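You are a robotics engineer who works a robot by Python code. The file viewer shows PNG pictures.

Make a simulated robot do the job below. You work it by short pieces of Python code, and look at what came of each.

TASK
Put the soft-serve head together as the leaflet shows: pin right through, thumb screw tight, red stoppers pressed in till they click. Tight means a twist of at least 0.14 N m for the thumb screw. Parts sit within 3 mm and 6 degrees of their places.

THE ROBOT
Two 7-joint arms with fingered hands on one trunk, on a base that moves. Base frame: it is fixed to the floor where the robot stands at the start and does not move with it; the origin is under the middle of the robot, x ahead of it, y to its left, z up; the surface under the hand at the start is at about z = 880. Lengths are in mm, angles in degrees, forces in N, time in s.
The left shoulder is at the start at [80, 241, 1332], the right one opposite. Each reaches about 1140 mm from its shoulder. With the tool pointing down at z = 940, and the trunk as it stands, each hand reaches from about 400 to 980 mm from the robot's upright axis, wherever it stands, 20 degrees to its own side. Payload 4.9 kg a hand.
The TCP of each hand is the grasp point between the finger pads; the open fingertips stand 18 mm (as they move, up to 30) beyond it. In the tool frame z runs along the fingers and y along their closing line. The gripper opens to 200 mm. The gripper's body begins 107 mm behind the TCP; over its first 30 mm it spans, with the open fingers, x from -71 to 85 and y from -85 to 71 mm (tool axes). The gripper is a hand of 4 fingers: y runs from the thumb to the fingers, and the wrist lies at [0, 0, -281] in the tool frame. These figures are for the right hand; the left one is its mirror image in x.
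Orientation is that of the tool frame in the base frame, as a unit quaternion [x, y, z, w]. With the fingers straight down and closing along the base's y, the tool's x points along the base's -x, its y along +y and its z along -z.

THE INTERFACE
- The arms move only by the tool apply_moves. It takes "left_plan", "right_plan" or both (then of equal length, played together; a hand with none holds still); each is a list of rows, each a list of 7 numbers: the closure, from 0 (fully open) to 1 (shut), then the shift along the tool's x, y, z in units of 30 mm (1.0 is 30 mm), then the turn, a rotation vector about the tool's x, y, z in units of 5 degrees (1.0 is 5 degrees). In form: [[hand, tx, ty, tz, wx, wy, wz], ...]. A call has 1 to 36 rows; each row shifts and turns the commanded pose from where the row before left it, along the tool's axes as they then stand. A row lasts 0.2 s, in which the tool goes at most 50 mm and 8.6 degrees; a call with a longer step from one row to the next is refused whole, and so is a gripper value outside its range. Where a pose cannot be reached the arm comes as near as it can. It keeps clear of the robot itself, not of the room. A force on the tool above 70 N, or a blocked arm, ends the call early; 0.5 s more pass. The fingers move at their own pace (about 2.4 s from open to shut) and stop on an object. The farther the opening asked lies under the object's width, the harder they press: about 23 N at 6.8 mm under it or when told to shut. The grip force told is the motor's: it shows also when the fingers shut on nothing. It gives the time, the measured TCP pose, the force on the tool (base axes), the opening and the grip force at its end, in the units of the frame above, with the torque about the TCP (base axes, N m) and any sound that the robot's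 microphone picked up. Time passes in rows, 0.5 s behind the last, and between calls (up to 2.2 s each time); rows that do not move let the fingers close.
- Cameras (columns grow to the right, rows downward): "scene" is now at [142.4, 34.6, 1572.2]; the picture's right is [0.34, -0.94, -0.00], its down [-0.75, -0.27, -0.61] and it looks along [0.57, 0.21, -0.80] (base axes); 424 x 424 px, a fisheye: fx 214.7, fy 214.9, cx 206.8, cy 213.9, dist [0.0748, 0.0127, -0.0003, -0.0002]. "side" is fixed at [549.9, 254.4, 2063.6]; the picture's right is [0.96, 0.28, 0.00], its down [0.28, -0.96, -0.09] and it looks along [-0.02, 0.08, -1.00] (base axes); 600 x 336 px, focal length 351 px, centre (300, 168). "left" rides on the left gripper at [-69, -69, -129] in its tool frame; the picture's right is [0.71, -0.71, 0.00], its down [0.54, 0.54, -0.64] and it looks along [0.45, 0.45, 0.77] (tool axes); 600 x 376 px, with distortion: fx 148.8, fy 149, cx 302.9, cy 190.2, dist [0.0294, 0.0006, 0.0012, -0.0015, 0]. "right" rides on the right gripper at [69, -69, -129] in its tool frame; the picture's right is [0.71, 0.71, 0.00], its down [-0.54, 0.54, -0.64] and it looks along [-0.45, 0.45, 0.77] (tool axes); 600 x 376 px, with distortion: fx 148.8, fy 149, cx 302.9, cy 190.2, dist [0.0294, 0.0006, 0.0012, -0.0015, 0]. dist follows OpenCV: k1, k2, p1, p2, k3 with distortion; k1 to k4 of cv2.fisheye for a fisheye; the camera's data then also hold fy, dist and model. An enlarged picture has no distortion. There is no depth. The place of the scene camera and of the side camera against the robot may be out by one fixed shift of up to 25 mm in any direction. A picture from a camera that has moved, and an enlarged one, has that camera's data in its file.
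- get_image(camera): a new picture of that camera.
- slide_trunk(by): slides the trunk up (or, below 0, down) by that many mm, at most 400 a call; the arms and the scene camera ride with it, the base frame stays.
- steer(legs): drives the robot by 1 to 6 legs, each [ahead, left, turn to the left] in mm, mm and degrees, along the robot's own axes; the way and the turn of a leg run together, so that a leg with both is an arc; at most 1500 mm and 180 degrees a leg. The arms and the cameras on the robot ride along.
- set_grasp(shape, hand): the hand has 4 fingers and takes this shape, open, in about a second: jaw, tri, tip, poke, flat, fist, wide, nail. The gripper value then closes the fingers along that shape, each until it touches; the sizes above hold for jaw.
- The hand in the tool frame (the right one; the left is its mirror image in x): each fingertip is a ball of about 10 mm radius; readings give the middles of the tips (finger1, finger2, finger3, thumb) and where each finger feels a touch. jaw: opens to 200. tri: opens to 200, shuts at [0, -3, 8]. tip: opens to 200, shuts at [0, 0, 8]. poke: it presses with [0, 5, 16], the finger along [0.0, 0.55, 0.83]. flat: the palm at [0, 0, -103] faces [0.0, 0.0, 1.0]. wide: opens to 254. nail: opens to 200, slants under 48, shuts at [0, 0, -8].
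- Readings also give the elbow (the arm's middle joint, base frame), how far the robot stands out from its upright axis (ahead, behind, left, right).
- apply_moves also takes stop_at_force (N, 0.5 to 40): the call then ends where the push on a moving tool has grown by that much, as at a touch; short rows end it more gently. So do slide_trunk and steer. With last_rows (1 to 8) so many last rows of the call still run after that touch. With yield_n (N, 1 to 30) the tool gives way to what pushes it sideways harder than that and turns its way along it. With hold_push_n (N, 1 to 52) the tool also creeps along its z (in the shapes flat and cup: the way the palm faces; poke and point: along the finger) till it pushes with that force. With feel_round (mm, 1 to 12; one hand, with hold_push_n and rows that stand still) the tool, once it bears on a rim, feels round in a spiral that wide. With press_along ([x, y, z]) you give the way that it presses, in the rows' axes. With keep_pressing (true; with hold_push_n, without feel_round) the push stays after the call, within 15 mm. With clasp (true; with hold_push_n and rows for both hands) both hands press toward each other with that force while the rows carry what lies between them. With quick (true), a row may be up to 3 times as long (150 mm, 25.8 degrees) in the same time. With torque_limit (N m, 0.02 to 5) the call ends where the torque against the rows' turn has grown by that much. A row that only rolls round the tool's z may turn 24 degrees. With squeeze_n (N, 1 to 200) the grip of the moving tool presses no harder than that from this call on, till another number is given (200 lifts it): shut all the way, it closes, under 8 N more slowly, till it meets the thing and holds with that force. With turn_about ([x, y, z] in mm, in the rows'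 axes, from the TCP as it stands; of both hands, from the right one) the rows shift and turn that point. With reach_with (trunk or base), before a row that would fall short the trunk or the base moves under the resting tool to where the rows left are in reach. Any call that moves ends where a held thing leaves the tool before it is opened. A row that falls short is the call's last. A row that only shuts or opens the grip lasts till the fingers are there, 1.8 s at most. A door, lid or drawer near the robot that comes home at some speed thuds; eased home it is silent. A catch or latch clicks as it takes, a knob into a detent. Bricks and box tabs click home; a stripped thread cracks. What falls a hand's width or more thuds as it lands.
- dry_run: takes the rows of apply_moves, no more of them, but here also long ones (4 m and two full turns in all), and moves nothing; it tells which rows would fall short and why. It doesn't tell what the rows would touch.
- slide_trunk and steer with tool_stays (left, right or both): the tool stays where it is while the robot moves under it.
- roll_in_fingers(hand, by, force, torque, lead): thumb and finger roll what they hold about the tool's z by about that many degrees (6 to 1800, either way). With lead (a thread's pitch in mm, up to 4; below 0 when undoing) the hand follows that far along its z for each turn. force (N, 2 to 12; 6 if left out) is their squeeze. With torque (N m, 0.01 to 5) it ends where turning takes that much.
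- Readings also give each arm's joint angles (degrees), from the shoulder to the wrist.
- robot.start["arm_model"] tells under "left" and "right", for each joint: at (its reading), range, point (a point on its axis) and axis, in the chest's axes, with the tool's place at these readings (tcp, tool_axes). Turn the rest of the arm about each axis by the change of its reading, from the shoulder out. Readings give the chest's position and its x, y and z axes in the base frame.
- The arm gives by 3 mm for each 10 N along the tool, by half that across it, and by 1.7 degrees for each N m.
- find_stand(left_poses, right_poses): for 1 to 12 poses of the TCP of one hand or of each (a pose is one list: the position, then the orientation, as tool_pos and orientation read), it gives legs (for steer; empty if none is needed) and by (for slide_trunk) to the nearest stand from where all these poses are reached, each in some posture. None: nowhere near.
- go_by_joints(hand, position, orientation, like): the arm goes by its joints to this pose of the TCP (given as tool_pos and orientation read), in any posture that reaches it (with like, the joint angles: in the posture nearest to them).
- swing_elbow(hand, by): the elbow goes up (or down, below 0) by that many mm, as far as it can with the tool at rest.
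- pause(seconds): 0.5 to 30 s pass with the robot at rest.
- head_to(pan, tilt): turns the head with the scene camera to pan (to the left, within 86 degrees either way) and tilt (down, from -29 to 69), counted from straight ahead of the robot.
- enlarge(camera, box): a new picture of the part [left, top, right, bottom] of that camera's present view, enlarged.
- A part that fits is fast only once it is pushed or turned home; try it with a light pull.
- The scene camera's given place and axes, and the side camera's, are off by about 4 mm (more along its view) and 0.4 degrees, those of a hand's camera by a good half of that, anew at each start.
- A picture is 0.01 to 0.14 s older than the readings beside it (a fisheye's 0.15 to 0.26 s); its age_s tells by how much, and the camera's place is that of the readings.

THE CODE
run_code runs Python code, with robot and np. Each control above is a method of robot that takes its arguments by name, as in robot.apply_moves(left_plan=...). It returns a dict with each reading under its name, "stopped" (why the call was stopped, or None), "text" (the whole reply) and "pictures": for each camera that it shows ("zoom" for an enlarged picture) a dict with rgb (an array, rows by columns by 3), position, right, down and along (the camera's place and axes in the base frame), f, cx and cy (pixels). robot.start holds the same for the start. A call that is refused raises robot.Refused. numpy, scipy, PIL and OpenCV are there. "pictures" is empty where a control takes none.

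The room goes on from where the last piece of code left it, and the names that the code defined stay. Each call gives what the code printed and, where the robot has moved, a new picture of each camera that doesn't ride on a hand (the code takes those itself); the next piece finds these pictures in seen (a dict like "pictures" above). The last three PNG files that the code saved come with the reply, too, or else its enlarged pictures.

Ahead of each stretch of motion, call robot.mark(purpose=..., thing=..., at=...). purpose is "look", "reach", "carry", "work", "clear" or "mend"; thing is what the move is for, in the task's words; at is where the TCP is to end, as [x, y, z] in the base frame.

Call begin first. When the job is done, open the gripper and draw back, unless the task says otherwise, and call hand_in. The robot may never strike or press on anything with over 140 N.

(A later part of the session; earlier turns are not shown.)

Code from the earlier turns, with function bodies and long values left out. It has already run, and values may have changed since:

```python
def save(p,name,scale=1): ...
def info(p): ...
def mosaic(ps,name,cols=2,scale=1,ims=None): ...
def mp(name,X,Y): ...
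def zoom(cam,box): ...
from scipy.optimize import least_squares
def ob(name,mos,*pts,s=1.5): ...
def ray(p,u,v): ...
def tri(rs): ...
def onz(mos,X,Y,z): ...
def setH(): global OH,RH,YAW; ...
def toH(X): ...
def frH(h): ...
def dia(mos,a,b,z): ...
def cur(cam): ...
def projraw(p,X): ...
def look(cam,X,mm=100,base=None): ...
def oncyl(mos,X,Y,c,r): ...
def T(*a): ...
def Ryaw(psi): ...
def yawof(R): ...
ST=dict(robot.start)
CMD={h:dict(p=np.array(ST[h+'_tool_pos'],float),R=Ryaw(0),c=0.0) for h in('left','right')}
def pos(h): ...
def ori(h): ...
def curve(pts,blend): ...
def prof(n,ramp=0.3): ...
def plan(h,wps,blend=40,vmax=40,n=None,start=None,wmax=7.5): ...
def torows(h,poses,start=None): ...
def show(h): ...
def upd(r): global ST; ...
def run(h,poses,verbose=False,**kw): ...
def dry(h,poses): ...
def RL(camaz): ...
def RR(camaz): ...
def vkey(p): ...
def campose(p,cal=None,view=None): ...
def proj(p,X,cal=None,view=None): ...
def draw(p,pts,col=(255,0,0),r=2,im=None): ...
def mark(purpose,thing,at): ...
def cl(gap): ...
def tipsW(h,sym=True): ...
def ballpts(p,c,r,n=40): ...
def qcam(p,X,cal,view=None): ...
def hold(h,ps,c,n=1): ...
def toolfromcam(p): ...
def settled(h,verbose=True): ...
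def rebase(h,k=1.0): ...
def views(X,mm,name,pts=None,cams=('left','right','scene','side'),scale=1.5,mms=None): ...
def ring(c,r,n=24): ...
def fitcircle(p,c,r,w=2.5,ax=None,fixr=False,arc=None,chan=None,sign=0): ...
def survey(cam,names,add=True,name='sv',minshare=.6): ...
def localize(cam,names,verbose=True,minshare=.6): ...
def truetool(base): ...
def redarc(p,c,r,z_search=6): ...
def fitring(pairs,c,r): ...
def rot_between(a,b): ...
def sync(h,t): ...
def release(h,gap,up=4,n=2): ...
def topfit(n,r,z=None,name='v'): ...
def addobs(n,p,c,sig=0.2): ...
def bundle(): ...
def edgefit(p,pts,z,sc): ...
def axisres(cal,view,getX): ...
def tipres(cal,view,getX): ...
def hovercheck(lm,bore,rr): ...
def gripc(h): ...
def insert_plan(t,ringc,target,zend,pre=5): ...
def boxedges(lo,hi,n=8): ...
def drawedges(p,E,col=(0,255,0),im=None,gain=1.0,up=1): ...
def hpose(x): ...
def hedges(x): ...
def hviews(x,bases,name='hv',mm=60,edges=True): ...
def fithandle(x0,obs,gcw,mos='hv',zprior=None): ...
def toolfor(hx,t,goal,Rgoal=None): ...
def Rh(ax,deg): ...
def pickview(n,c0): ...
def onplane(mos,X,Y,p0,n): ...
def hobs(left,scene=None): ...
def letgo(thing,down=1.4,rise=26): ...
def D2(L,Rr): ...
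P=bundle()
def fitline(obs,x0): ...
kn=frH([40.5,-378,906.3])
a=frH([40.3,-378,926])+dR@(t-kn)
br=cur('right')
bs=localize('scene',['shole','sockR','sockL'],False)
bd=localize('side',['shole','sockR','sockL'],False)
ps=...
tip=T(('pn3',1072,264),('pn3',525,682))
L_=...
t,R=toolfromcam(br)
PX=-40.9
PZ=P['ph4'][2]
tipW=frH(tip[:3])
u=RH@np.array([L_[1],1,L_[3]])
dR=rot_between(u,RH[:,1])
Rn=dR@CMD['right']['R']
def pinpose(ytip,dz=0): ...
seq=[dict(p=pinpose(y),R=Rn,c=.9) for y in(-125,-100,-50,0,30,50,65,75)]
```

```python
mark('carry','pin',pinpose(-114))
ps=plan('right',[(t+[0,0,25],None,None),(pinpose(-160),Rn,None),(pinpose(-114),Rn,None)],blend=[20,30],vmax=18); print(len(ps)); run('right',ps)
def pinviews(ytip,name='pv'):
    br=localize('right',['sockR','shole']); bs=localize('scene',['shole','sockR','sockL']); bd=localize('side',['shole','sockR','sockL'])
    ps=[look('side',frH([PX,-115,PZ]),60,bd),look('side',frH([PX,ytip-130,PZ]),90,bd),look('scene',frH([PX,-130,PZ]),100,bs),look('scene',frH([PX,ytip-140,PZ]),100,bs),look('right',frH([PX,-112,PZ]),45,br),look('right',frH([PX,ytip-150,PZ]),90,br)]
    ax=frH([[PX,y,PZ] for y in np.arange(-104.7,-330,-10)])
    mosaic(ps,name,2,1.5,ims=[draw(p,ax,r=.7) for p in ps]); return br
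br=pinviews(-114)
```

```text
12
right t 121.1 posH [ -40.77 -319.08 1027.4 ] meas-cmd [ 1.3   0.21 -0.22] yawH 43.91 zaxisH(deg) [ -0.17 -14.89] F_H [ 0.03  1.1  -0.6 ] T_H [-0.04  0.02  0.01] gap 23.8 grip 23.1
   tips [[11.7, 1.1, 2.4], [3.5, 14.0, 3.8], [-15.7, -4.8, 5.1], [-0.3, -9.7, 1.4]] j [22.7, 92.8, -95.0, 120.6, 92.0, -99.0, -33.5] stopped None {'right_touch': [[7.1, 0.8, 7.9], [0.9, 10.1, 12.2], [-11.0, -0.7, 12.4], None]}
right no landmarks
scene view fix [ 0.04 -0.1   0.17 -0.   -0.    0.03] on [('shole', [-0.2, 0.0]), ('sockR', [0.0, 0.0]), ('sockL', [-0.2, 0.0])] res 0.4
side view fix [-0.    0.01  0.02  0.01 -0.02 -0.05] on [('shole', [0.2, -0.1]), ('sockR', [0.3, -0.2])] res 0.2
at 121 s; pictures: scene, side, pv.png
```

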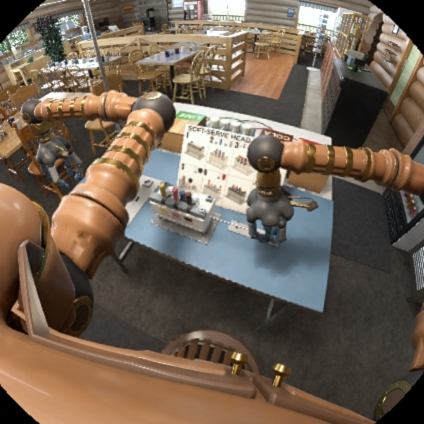

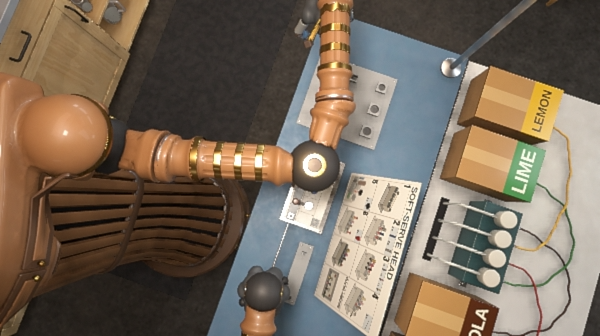

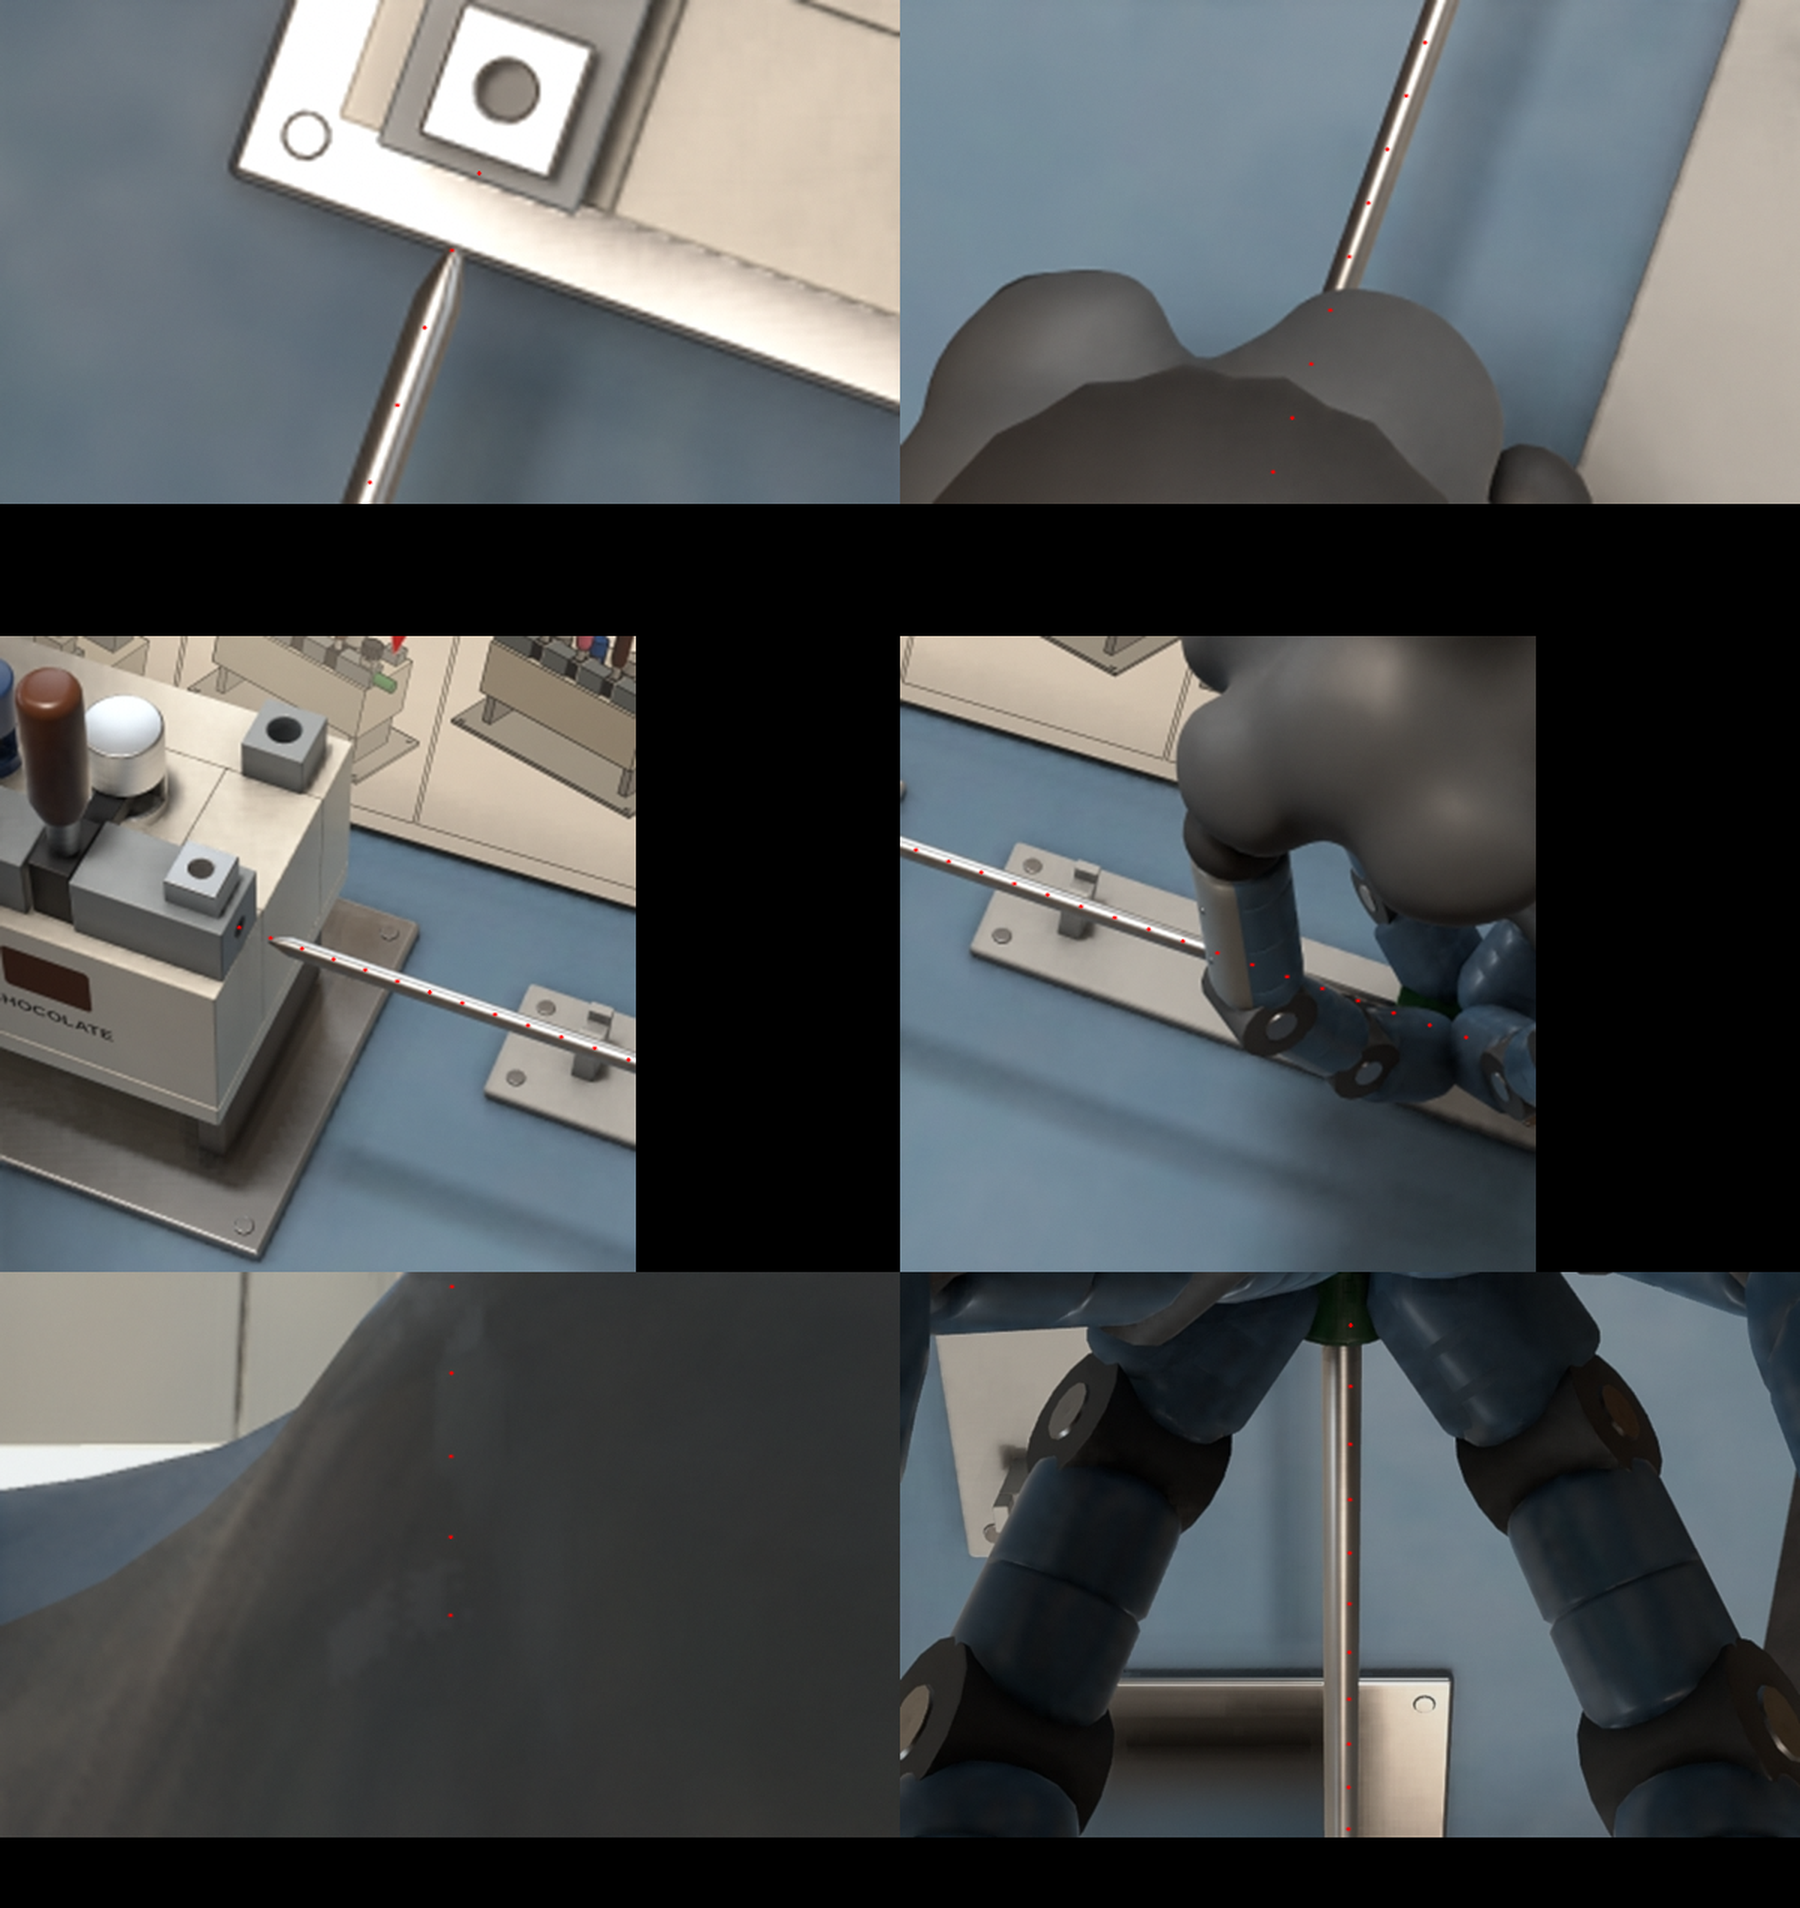

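```python
tip=T(('pv',270,939),('pv',454,249)); print('tip',tip)
L_=fitline([('pv',454,249),('pv',366,500),('pv',1340,285),('pv',1438,3),('pv',270,939),('pv',630,1058),('pv',905,846),('pv',1200,947)],[-115,-41,0,1014,0.0])
u=RH@np.array([L_[1],1,L_[3]]); dR=rot_between(u,RH[:,1]); tipW=frH([L_[0],tip[1],L_[2]])
t,R=toolfromcam(br); sync('right',t); Rn=dR@CMD['right']['R']; T0=t.copy(); TIP0=tipW.copy()
def pinpose(ytip): return frH([PX,ytip,PZ])+dR@(T0-TIP0)
print((pinpose(tip[1])-t)@RH)
ys=np.arange(tip[1]+4,62.1,5.0)
ps=[dict(p=pinpose(y),R=Rn,c=CMD['right']['c']) for y in ys]; print(len(ps),ys[-1])
mark('work','pin',ps[-1]['p'])
r=run('right',ps[:36],stop_at_force=7)
br=cur('right'); t,R=toolfromcam(br); print('tip y',tip[1]+(toH(t)-toH(T0))[1],toH(t))
bs=localize('scene',['shole','sockR','sockL'],False)
ps=[look('scene',frH([PX,-30,1030]),100,bs),look('scene',frH([PX,-140,PZ]),100,bs),look('right',t+RH@[0,25,-12],70,br),look('side',frH([PX,-50,PZ]),150)]
mosaic(ps,'v',2,1.4)
```

```text
tip [ -40.65 -114.58 1013.25    0.  ]
line at y=-115.0: x -40.65 z 1013.53 yaw 0.06 pitch -0.47 res [ 0.   -0.12 -0.11  0.23  0.16 -0.38 -0.14  0.36]
[-0.05 -0.09 -0.81]
35 59.41547706702492
right t 127.5 posH [ -41.57 -182.08 1025.3 ] meas-cmd [0. 0. 0.] yawH 44.22 zaxisH(deg) [  0.15 -14.16] F_H [0.1  3.31 2.7 ] T_H [-0.02 -0.    0.01] gap 23.7 grip 23.3
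   tips [[11.5, 0.9, 1.9], [3.5, 14.0, 3.8], [-15.7, -4.8, 5.1], [0.0, -8.5, 2.6]] j [5.6, 91.2, -94.3, 105.4, 92.2, -99.5, -31.5] stopped stopped in row 29 (right hand): the force on the tool changed by as much as was asked; the commanded pose now lies on the row's line, as far along as the tool got {'right_touch': [[7.4, 0.8, 6.9], [1.1, 10.3, 10.7], [-11.1, -0.9, 13.1], None]}
tip y 23.397185106318105 [ -41.34 -182.88 1026.47]
at 128 s; pictures: scene, side, v.png
```

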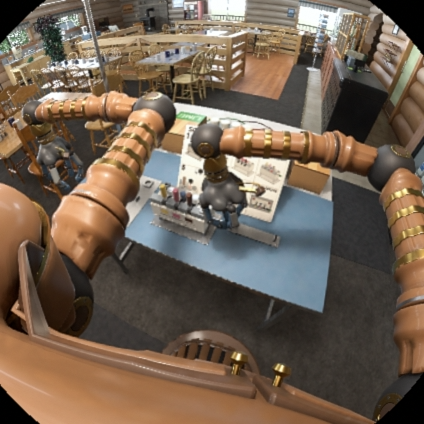

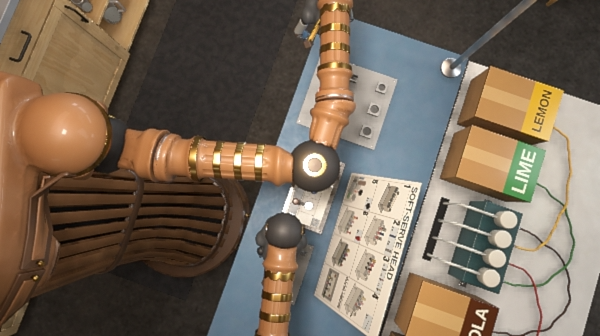

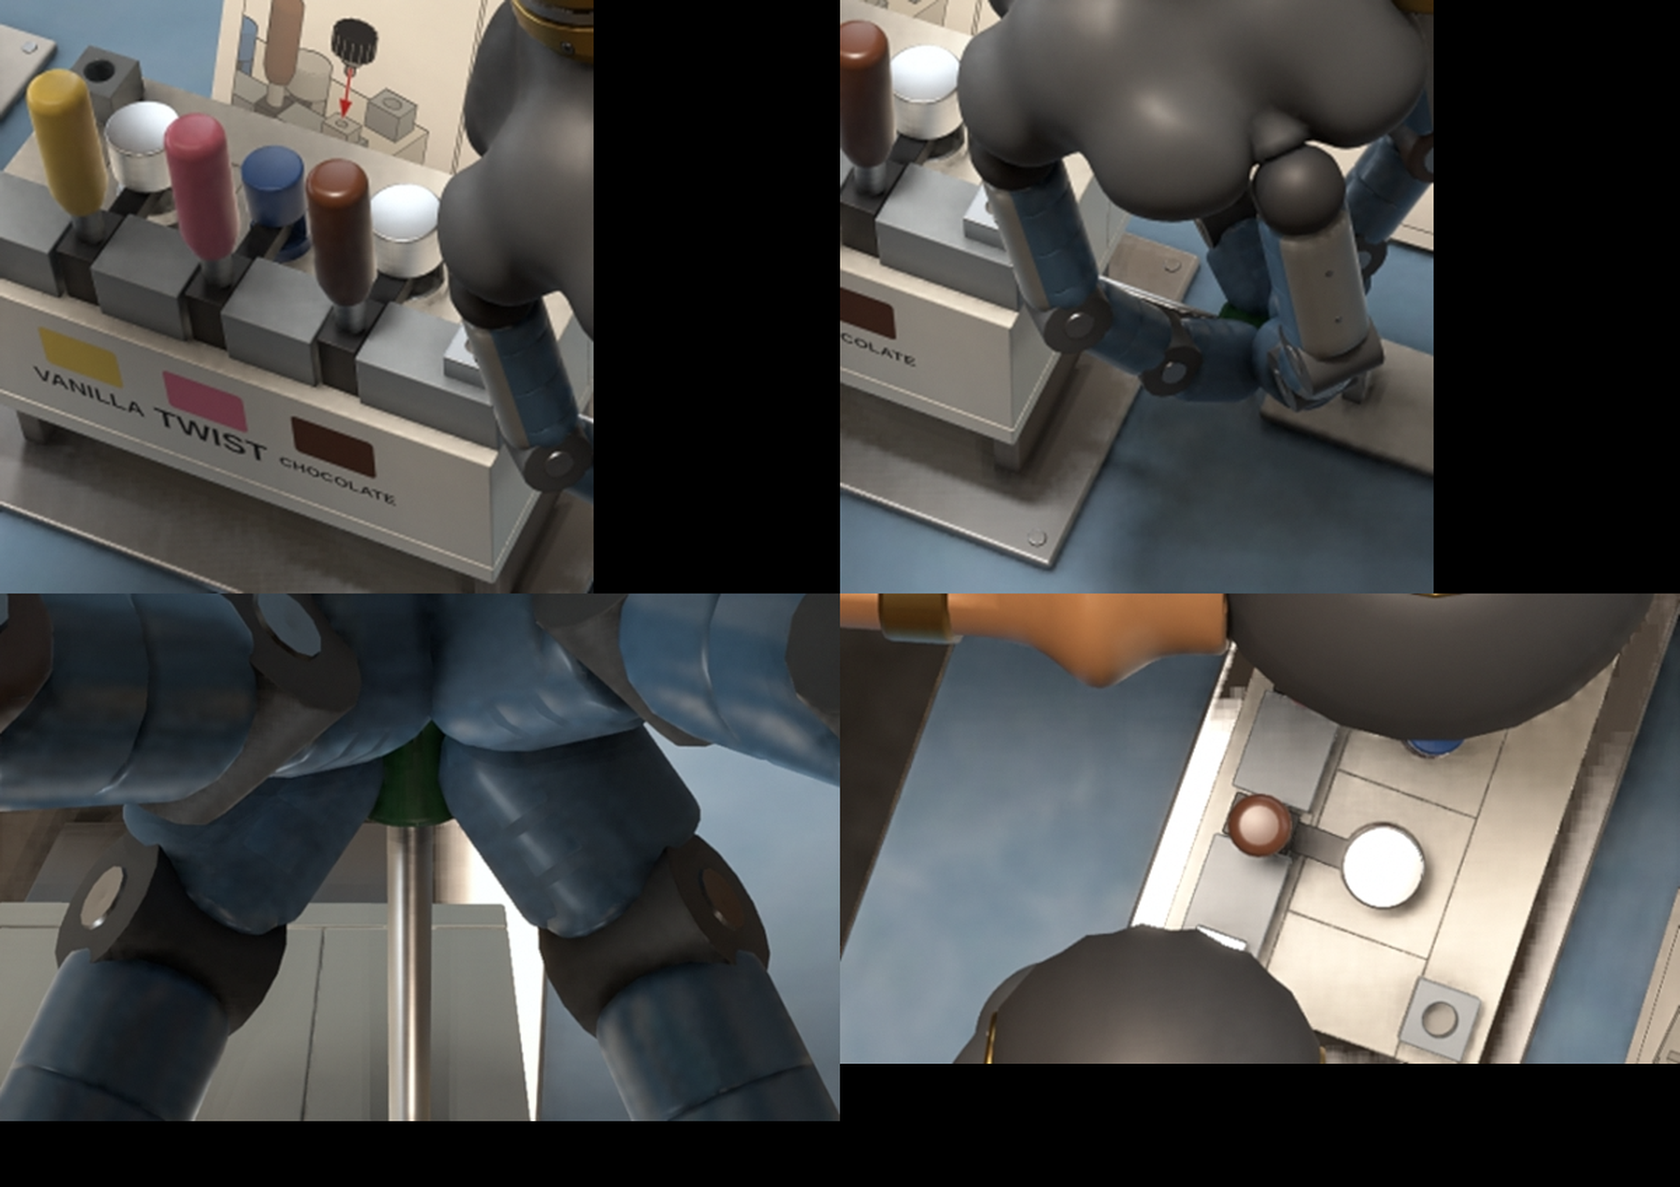

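```python
sync('right',t); h0=toH(t); Rup=RR(270)
a=frH([PX,-222,PZ+8.3])
mark('reach','pin',a)
p1=dict(p=t+[0,0,2],R=CMD['right']['R'],c=cl(30)); ps=[p1]; ps=hold('right',ps,cl(44),1)
ps+=plan('right',[(frH([PX,-208,PZ+11]),Rh('x',-5)@Rup,cl(44)),(a,Rup,cl(40))],n=6,blend=5,start=ps[-1]); ps=hold('right',ps,cl(6),1)
run('right',ps)
br=localize('right',['shole','sockR']); t,R=truetool(br); print('tool',toH(t)); bs=localize('scene',['shole','sockR','sockL'],False)
ps=[look('scene',frH([PX,-170,PZ]),100,bs),look('right',frH([PX,-190,PZ]),70,br),look('right',frH([PX,-110,PZ]),70,br),look('side',frH([PX,-150,PZ]),120)]
tw=t+np.array(ST['right_fingertips'])@R.T; print(toH(tw))
mosaic(ps,'pk2',2,1.5,ims=[draw(p,np.r_[tw,frH([[PX,y,PZ] for y in(-104.7,-167,-193)])],r=1) for p in ps])
```

```text
right t 132.1 posH [ -41.51 -224.85 1022.  ] meas-cmd [-0.61 -2.85 -0.71] yawH 45.01 zaxisH(deg) [-0.01 -0.26] F_H [-0.72  0.36  0.2 ] T_H [-0.    0.02  0.01] gap 6.2 grip 0.0
   tips [[12.4, 0.5, 8.9], [0.7, 13.3, 7.9], [-12.9, 0.1, 8.9], [1.2, -13.3, 7.3]] j [19.8, 87.6, -91.6, 118.2, 86.2, -90.1, -33.2] stopped None {}
right view fix [ 0.19  0.12 -0.05 -0.05  0.06 -0.03] on [('shole', [0.5, -0.7])] res 0.1
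tool [ -40.5  -224.83 1021.64]
[[ -49.6  -233.31 1012.78]
 [ -50.44 -215.98 1013.71]
 [ -31.49 -215.64 1012.7 ]
 [ -31.92 -235.08 1014.38]]
at 132 s; pictures: scene, side, pk2.png
```

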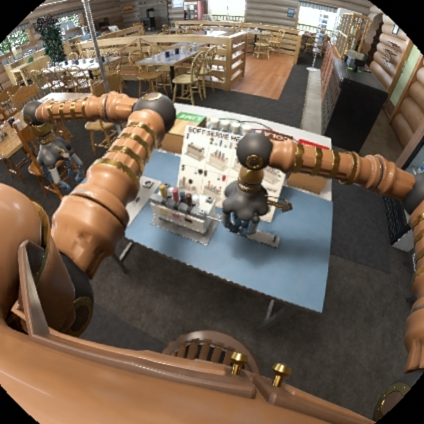

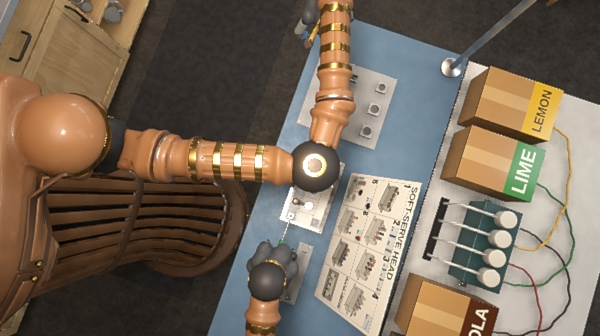

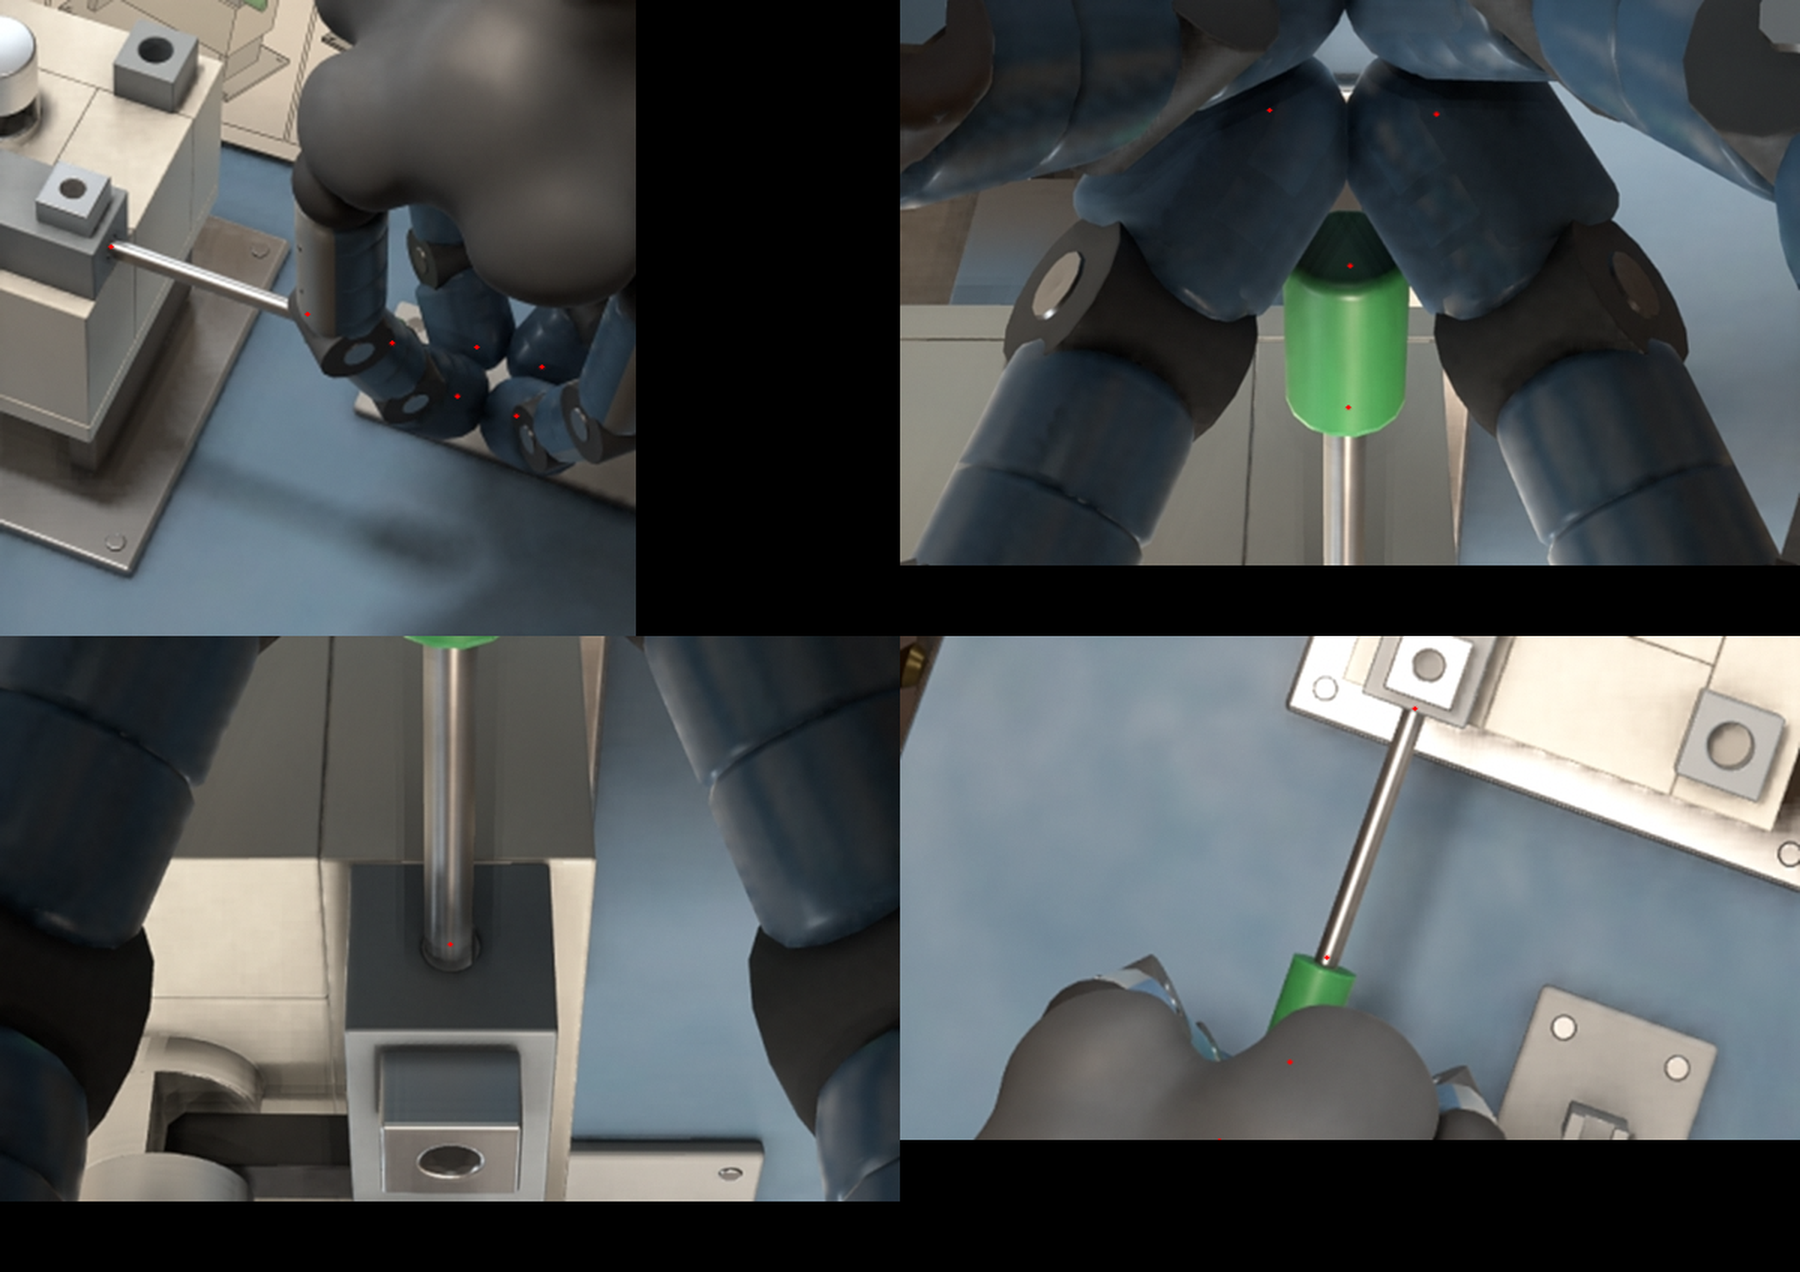

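```python
sync('right',t)
a=frH([PX+0.2,-216,PZ+9]); ys=np.arange(-216,-140,4.8)
ps=[dict(p=frH([PX+0.2,y,PZ+9]),R=Rup,c=cl(6)) for y in np.r_[-220,ys]]
mark('work','pin',frH([PX,-149,PZ+9]))
r=run('right',ps,stop_at_force=12)
br=localize('right',['shole','sockR']); t,R=truetool(br); print('tool',toH(t)); bs=localize('scene',['shole','sockR','sockL'],False)
ps=[look('scene',frH([PX,-100,PZ]),100,bs),look('right',frH([PX,-115,PZ]),50,br),look('scene',frH([PX,30,PZ]),100,bs),look('side',frH([PX,-90,PZ]),120)]
mosaic(ps,'pk2',2,1.5,ims=[draw(p,frH([[PX,y,PZ+8] for y in(-104.7,-130.7)]),r=1) for p in ps])
```

```text
right t 136.0 posH [ -40.2  -146.53 1022.5 ] meas-cmd [ 0.5  -2.53 -0.91] yawH 45.01 zaxisH(deg) [-0.11 -0.3 ] F_H [ 0.03 -3.9   0.9 ] T_H [-0.02 -0.01  0.  ] gap 6.0 grip 0.0
   tips [[12.4, 0.5, 8.9], [1.8, 13.1, 7.2], [-12.8, -2.1, 8.6], [0.0, -13.5, 8.4]] j [9.5, 87.4, -90.7, 109.0, 86.4, -90.7, -32.2] stopped None {'right_touch': [None, [-2.1, 12.7, 8.2], [-11.3, 2.7, 8.6], None]}
right view fix [ 0.28 -0.25  0.05  0.07  0.07 -0.02] on [('shole', [0.5, 0.8])] res 0.1
tool [ -40.32 -146.01 1022.71]
at 136 s; pictures: scene, side, pk2.png
```

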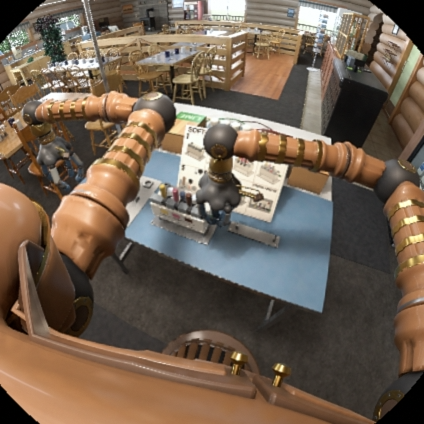

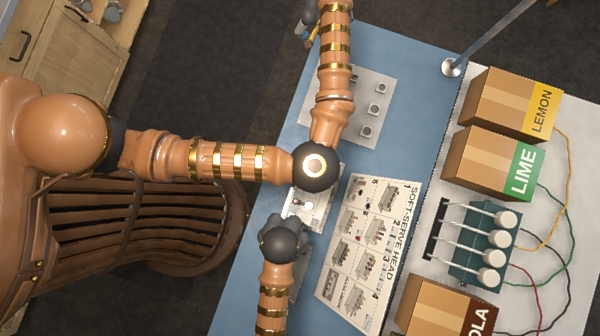

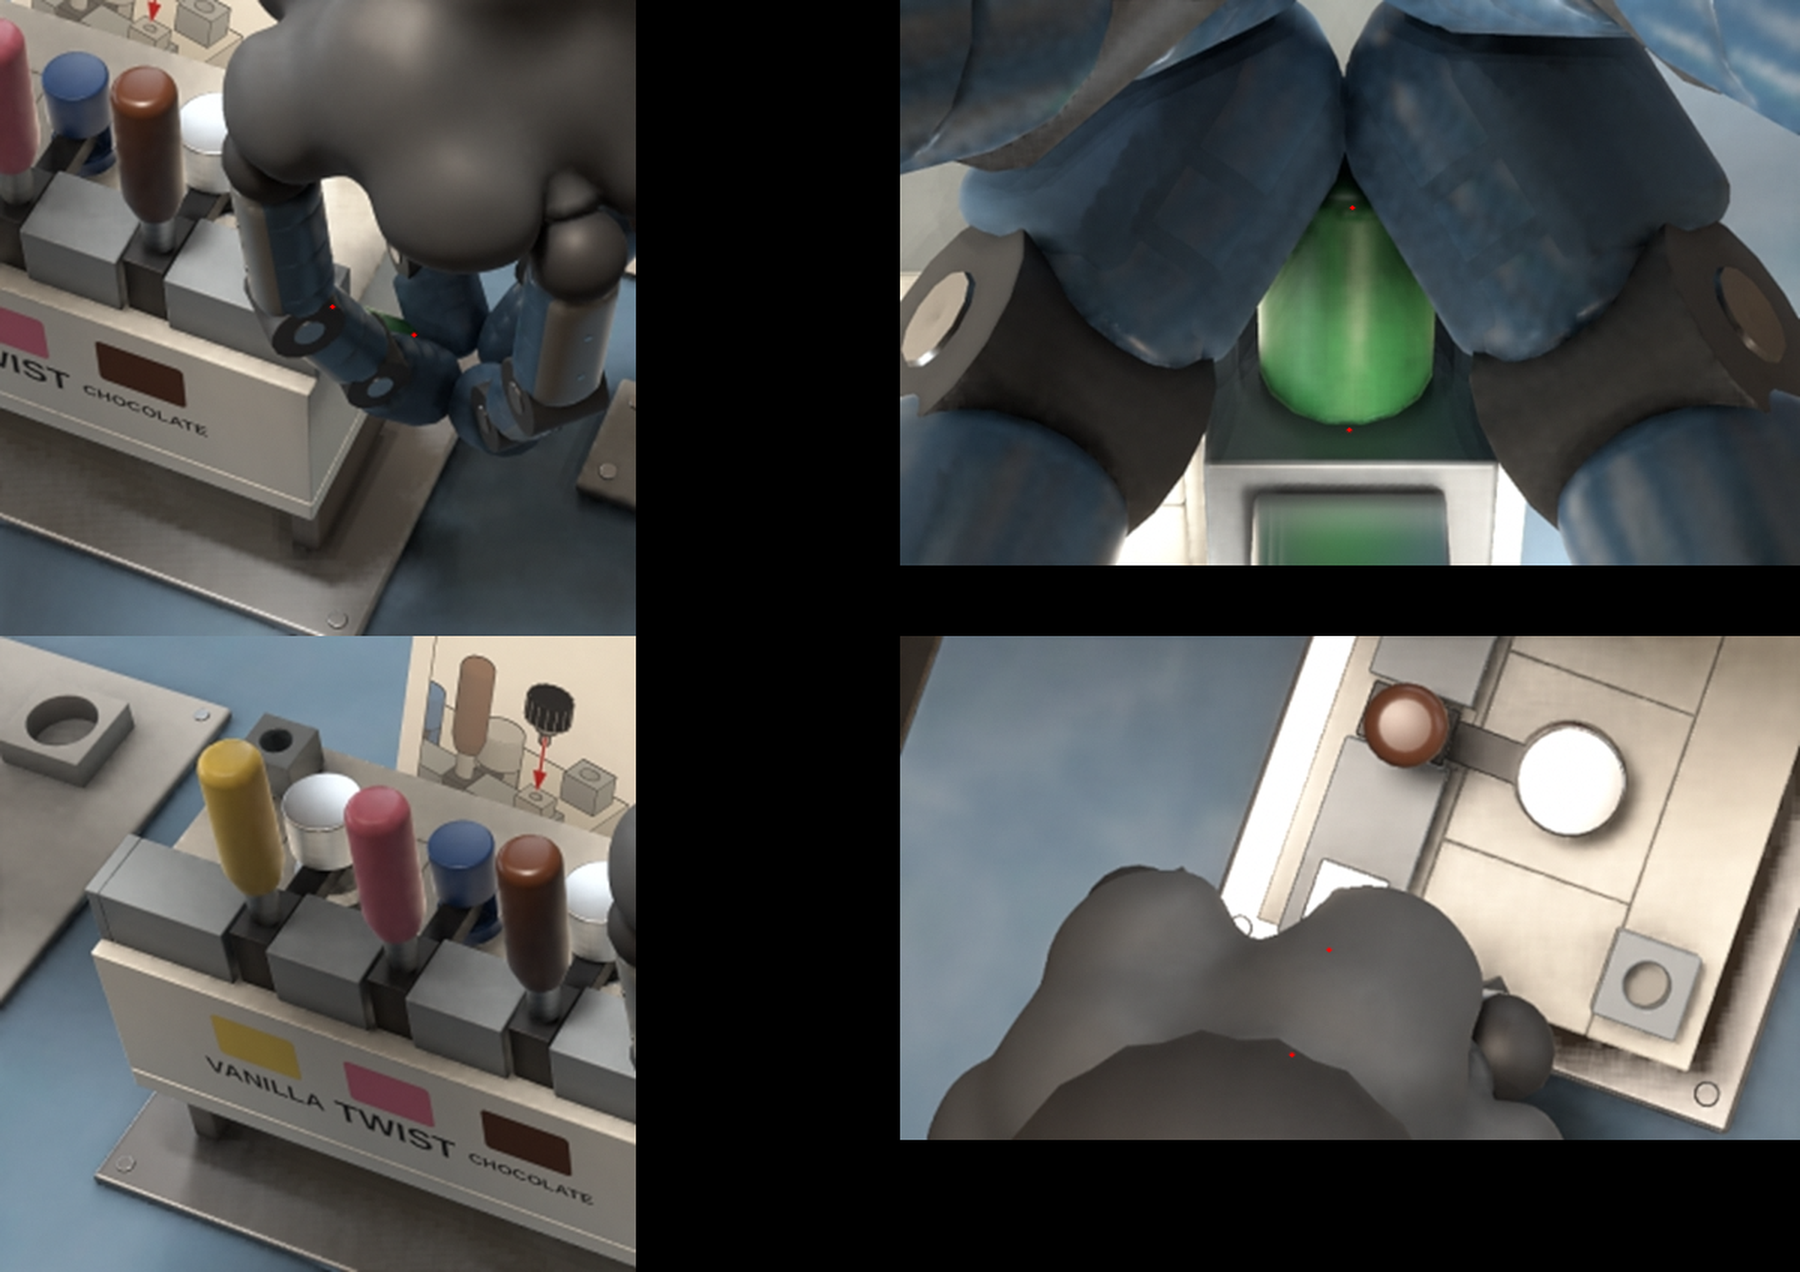

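```python
a=CMD['right']['p']+RH@[0,3,0]
mark('work','pin',a)
r=run('right',plan('right',[(a,None,None)],n=2))
br=localize('right',['shole','sockR']); t,R=truetool(br); print('tool',toH(t))
ps=[look('right',frH([PX,-108,PZ+5]),35,br)]
mosaic(ps,'pk2',1,1.5,ims=[draw(p,frH([[PX,y,PZ+7.5] for y in(-104.7,-106.7)]),r=1) for p in ps])
```

```text
right t 136.9 posH [ -40.44 -144.14 1022.7 ] meas-cmd [ 0.26 -3.14 -0.71] yawH 45.01 zaxisH(deg) [-0.13 -0.56] F_H [ 0.25 -9.2   0.4 ] T_H [-0.05  0.01  0.02] gap 6.0 grip 0.2
   tips [[13.1, -0.8, 8.9], [2.0, 10.6, 8.6], [-11.8, -2.0, 6.8], [-0.1, -14.4, 8.5]] j [9.1, 87.4, -90.7, 108.7, 86.4, -90.8, -32.0] stopped None {'right_touch': [None, [-3.2, 12.5, 8.3], [-12.2, 3.6, 7.7], None]}
right view fix [ 0.27  0.19 -0.04 -0.05  0.07 -0.01] on [('shole', [0.5, -0.6])] res 0.1
tool [ -40.86 -143.58 1022.28]
at 137 s; pictures: scene, side, pk2.png
```

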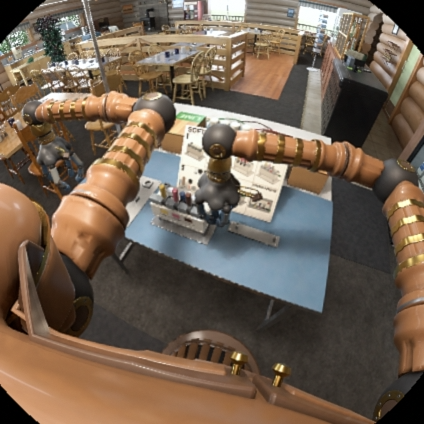

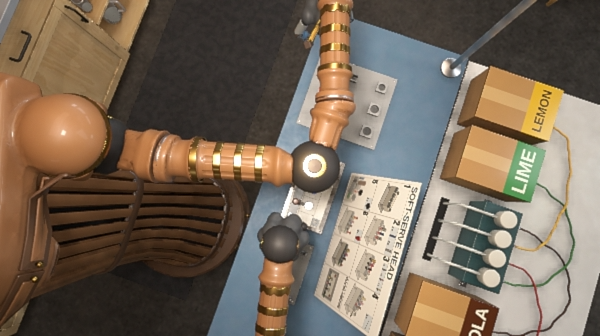

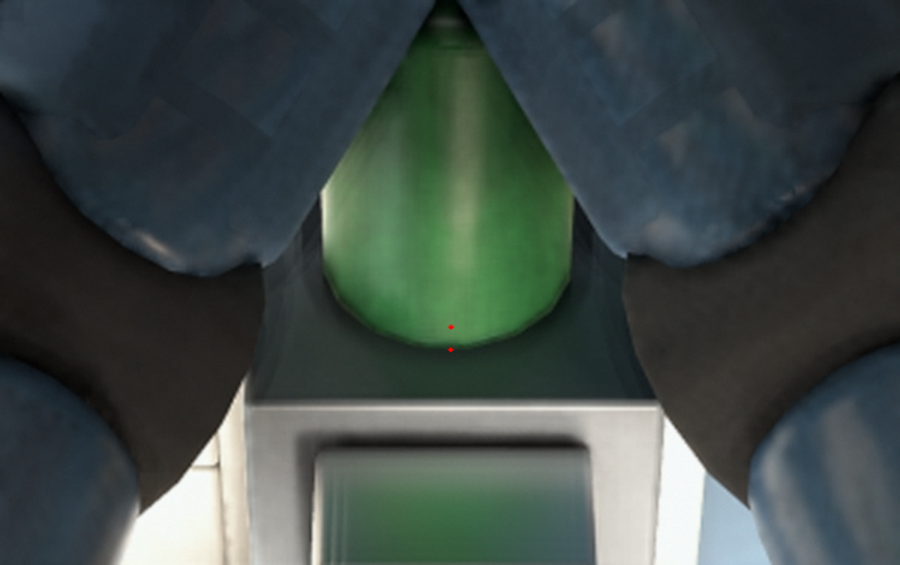

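```python
sync('right',t+RH@[0,1.5,0])
CMD['left']['R']=rot_between(np.array([0,0,-1.]),RH@[-np.sin(np.radians(1.85)),0,-np.cos(np.radians(1.85))])@RL(262)
p,tl,Rl=settled('left'); sync('left',tl-RH@[0,0,1.5])
mark('reach','thumb screw',frH([-85,250,920]))
r=upd(robot.set_grasp(shape='tip',hand='left')); CMD['left']['c']=0.0; show('left')
park=[0,-400,1085]
sl=[dict(p=frH(a),R=RL(b),c=.7) for a,b in [([-85,250,990],262),([-85,250,918],262),([-85,250,1050],262),([-120,0,1130],262),([-41,-93,1100],262),([-41,-93,1055],262),([-41,-93,1055],282),([-41,-93,1055],237),([33,-88,1040],270),([33,88,1040],270)]]
sr=[dict(p=frH(park),R=RR(270),c=.7)]*len(sl)
print(robot.dry_run(left_plan=torows('left',sl),right_plan=torows('right',sr))['text'])
```

```text
settled left [-130.46  438.74 1075.04] vs cmd [-0.65 -1.2   5.04] yaw -52.80 tilt [-1.93  0.11]
left t 137.8 posH [-130.26  440.03 1074.6 ] meas-cmd [0.19 1.28 1.06] yawH -52.79 zaxisH(deg) [-1.95  0.14] F_H [ 0.41 -0.08  0.1 ] T_H [ 0.   -0.01 -0.03] gap 190.7 grip 0.1
   tips [[-138.3, 0.2, -6.1], [0.1, 107.4, 9.1], [137.9, 0.3, -5.8], [0.2, -108.1, 9.5]] j [4.8, 90.9, 87.1, 100.5, -92.2, -92.1, -71.5] stopped None {'right_touch': [None, [-5.2, 13.9, 8.9], [-12.7, 4.9, 9.3], None]}
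every row is in reach
left fingertips at the last pose, as now bent (base frame): [[706.0, 266.0, 1048.0], [693.0, 444.0, 1031.0], [518.0, 476.0, 1049.0], [530.0, 298.0, 1032.0]]
right fingertips at the last pose, as now bent (base frame): [[538.0, -124.0, 1077.0], [538.0, -107.0, 1078.0], [558.0, -107.0, 1078.0], [557.0, -125.0, 1077.0]]
at 138 s; pictures: scene, side
```

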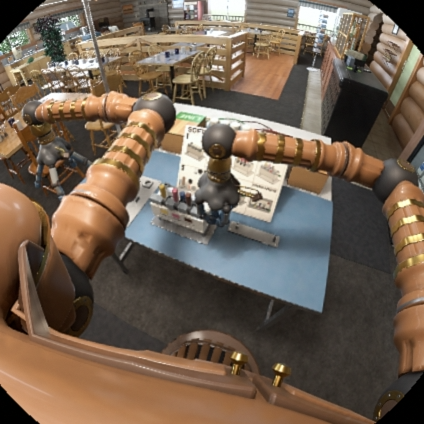

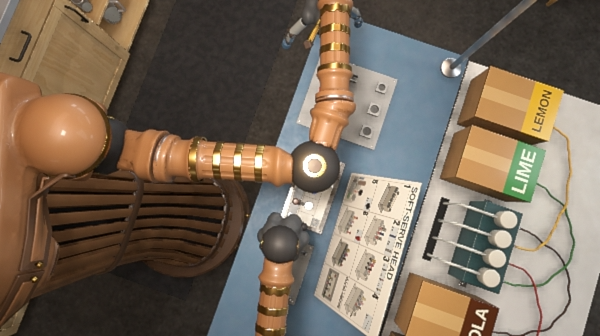

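```python
g=np.array([P['screw'][0],P['screw'][1],919.5])
pl=plan('left',[(g+[0,0,110],RL(282),cl(70)),(g+[0,0,20],RL(282),cl(52))],blend=70,n=16)
p0=CMD['right']['p']
pr=plan('right',[(p0+RH@[0,-60,4],None,cl(20)),(frH(park),RR(270),cl(60))],blend=40,n=16)
d=robot.dry_run(left_plan=torows('left',pl),right_plan=torows('right',pr)); print(d['text'][:200])
if 'every row is in reach' in d['text']:
    mark('reach','thumb screw',g)
    r=upd(robot.apply_moves(left_plan=torows('left',pl),right_plan=torows('right',pr))); CMD['left']=dict(pl[-1]); CMD['right']=dict(pr[-1]); show('left'); show('right')
    bl,t,R=settled('left'); br=localize('right',['sockR','shole'])
    a=look('left',P['screw']-[0,0,5],55,bl); f=fitcircle(a,P['screw'],12.3,w=3); print('screw off',(f[0]-P['screw'])@RH,f[1:3],'part-tool',(f[0]-t)@RH)
    ps=[a,look('left',P['screw'],200,bl),look('right',frH([PX,-100,1020]),70,br),look('scene',frH([PX,-90,1020]),100)]
    mosaic(ps,'sc',2,1.5,ims=[draw(a,f[3],col=(0,255,0),r=.8)]+[p['rgb'] for p in ps[1:]])
```

```text
every row is in reach
left fingertips at the last pose, as now bent (base frame): [[617.0, 456.0, 949.0], [568.0, 628.0, 931.0], [390.0, 623.0, 949.0], [439.0, 451.0, 932.0]]
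right fingertips at the l
left t 142.3 posH [-83.29 253.1  941.1 ] meas-cmd [1.54 3.29 1.6 ] yawH -32.93 zaxisH(deg) [0.12 0.44] F_H [-0.6   0.06 -0.2 ] T_H [-0.01  0.01 -0.02] gap 52.3 grip 0.1
   tips [[-146.7, 0.0, -12.4], [-0.1, 35.2, 8.1], [146.3, 0.3, -13.5], [0.1, -36.3, 7.7]] j [-20.1, 82.2, 99.1, 118.6, -77.5, -85.7, -45.8] stopped None {}
right t 142.3 posH [  -0.97 -398.24 1087.4 ] meas-cmd [-0.97  1.76  2.4 ] yawH 44.90 zaxisH(deg) [-0.01 -0.26] F_H [-0.11  0.19  0.8 ] T_H [0.01 0.01 0.01] gap 61.2 grip 0.0
   tips [[40.7, 0.4, 8.9], [0.4, 39.4, 7.9], [-38.7, 0.0, 7.9], [0.2, -39.9, 8.3]] j [43.1, 91.0, -84.6, 126.3, 93.0, -93.9, -48.4] stopped None {}
settled left [-83.67 252.8  940.99] vs cmd [1.16 2.98 1.49] yaw -32.87 tilt [0.18 0.43]
right view fix [-0.01  0.11 -0.14 -0.08  0.04  0.11] on [('sockR', [-0.2, -1.5]), ('shole', [0.1, -2.2])] res 0.4
screw off [0.42 1.32 0.  ] (np.float64(12.523127023094105), np.float64(0.5083333333333333)) part-tool [ -0.75  -1.66 -22.1 ]
at 142 s; pictures: scene, side, sc.png
```

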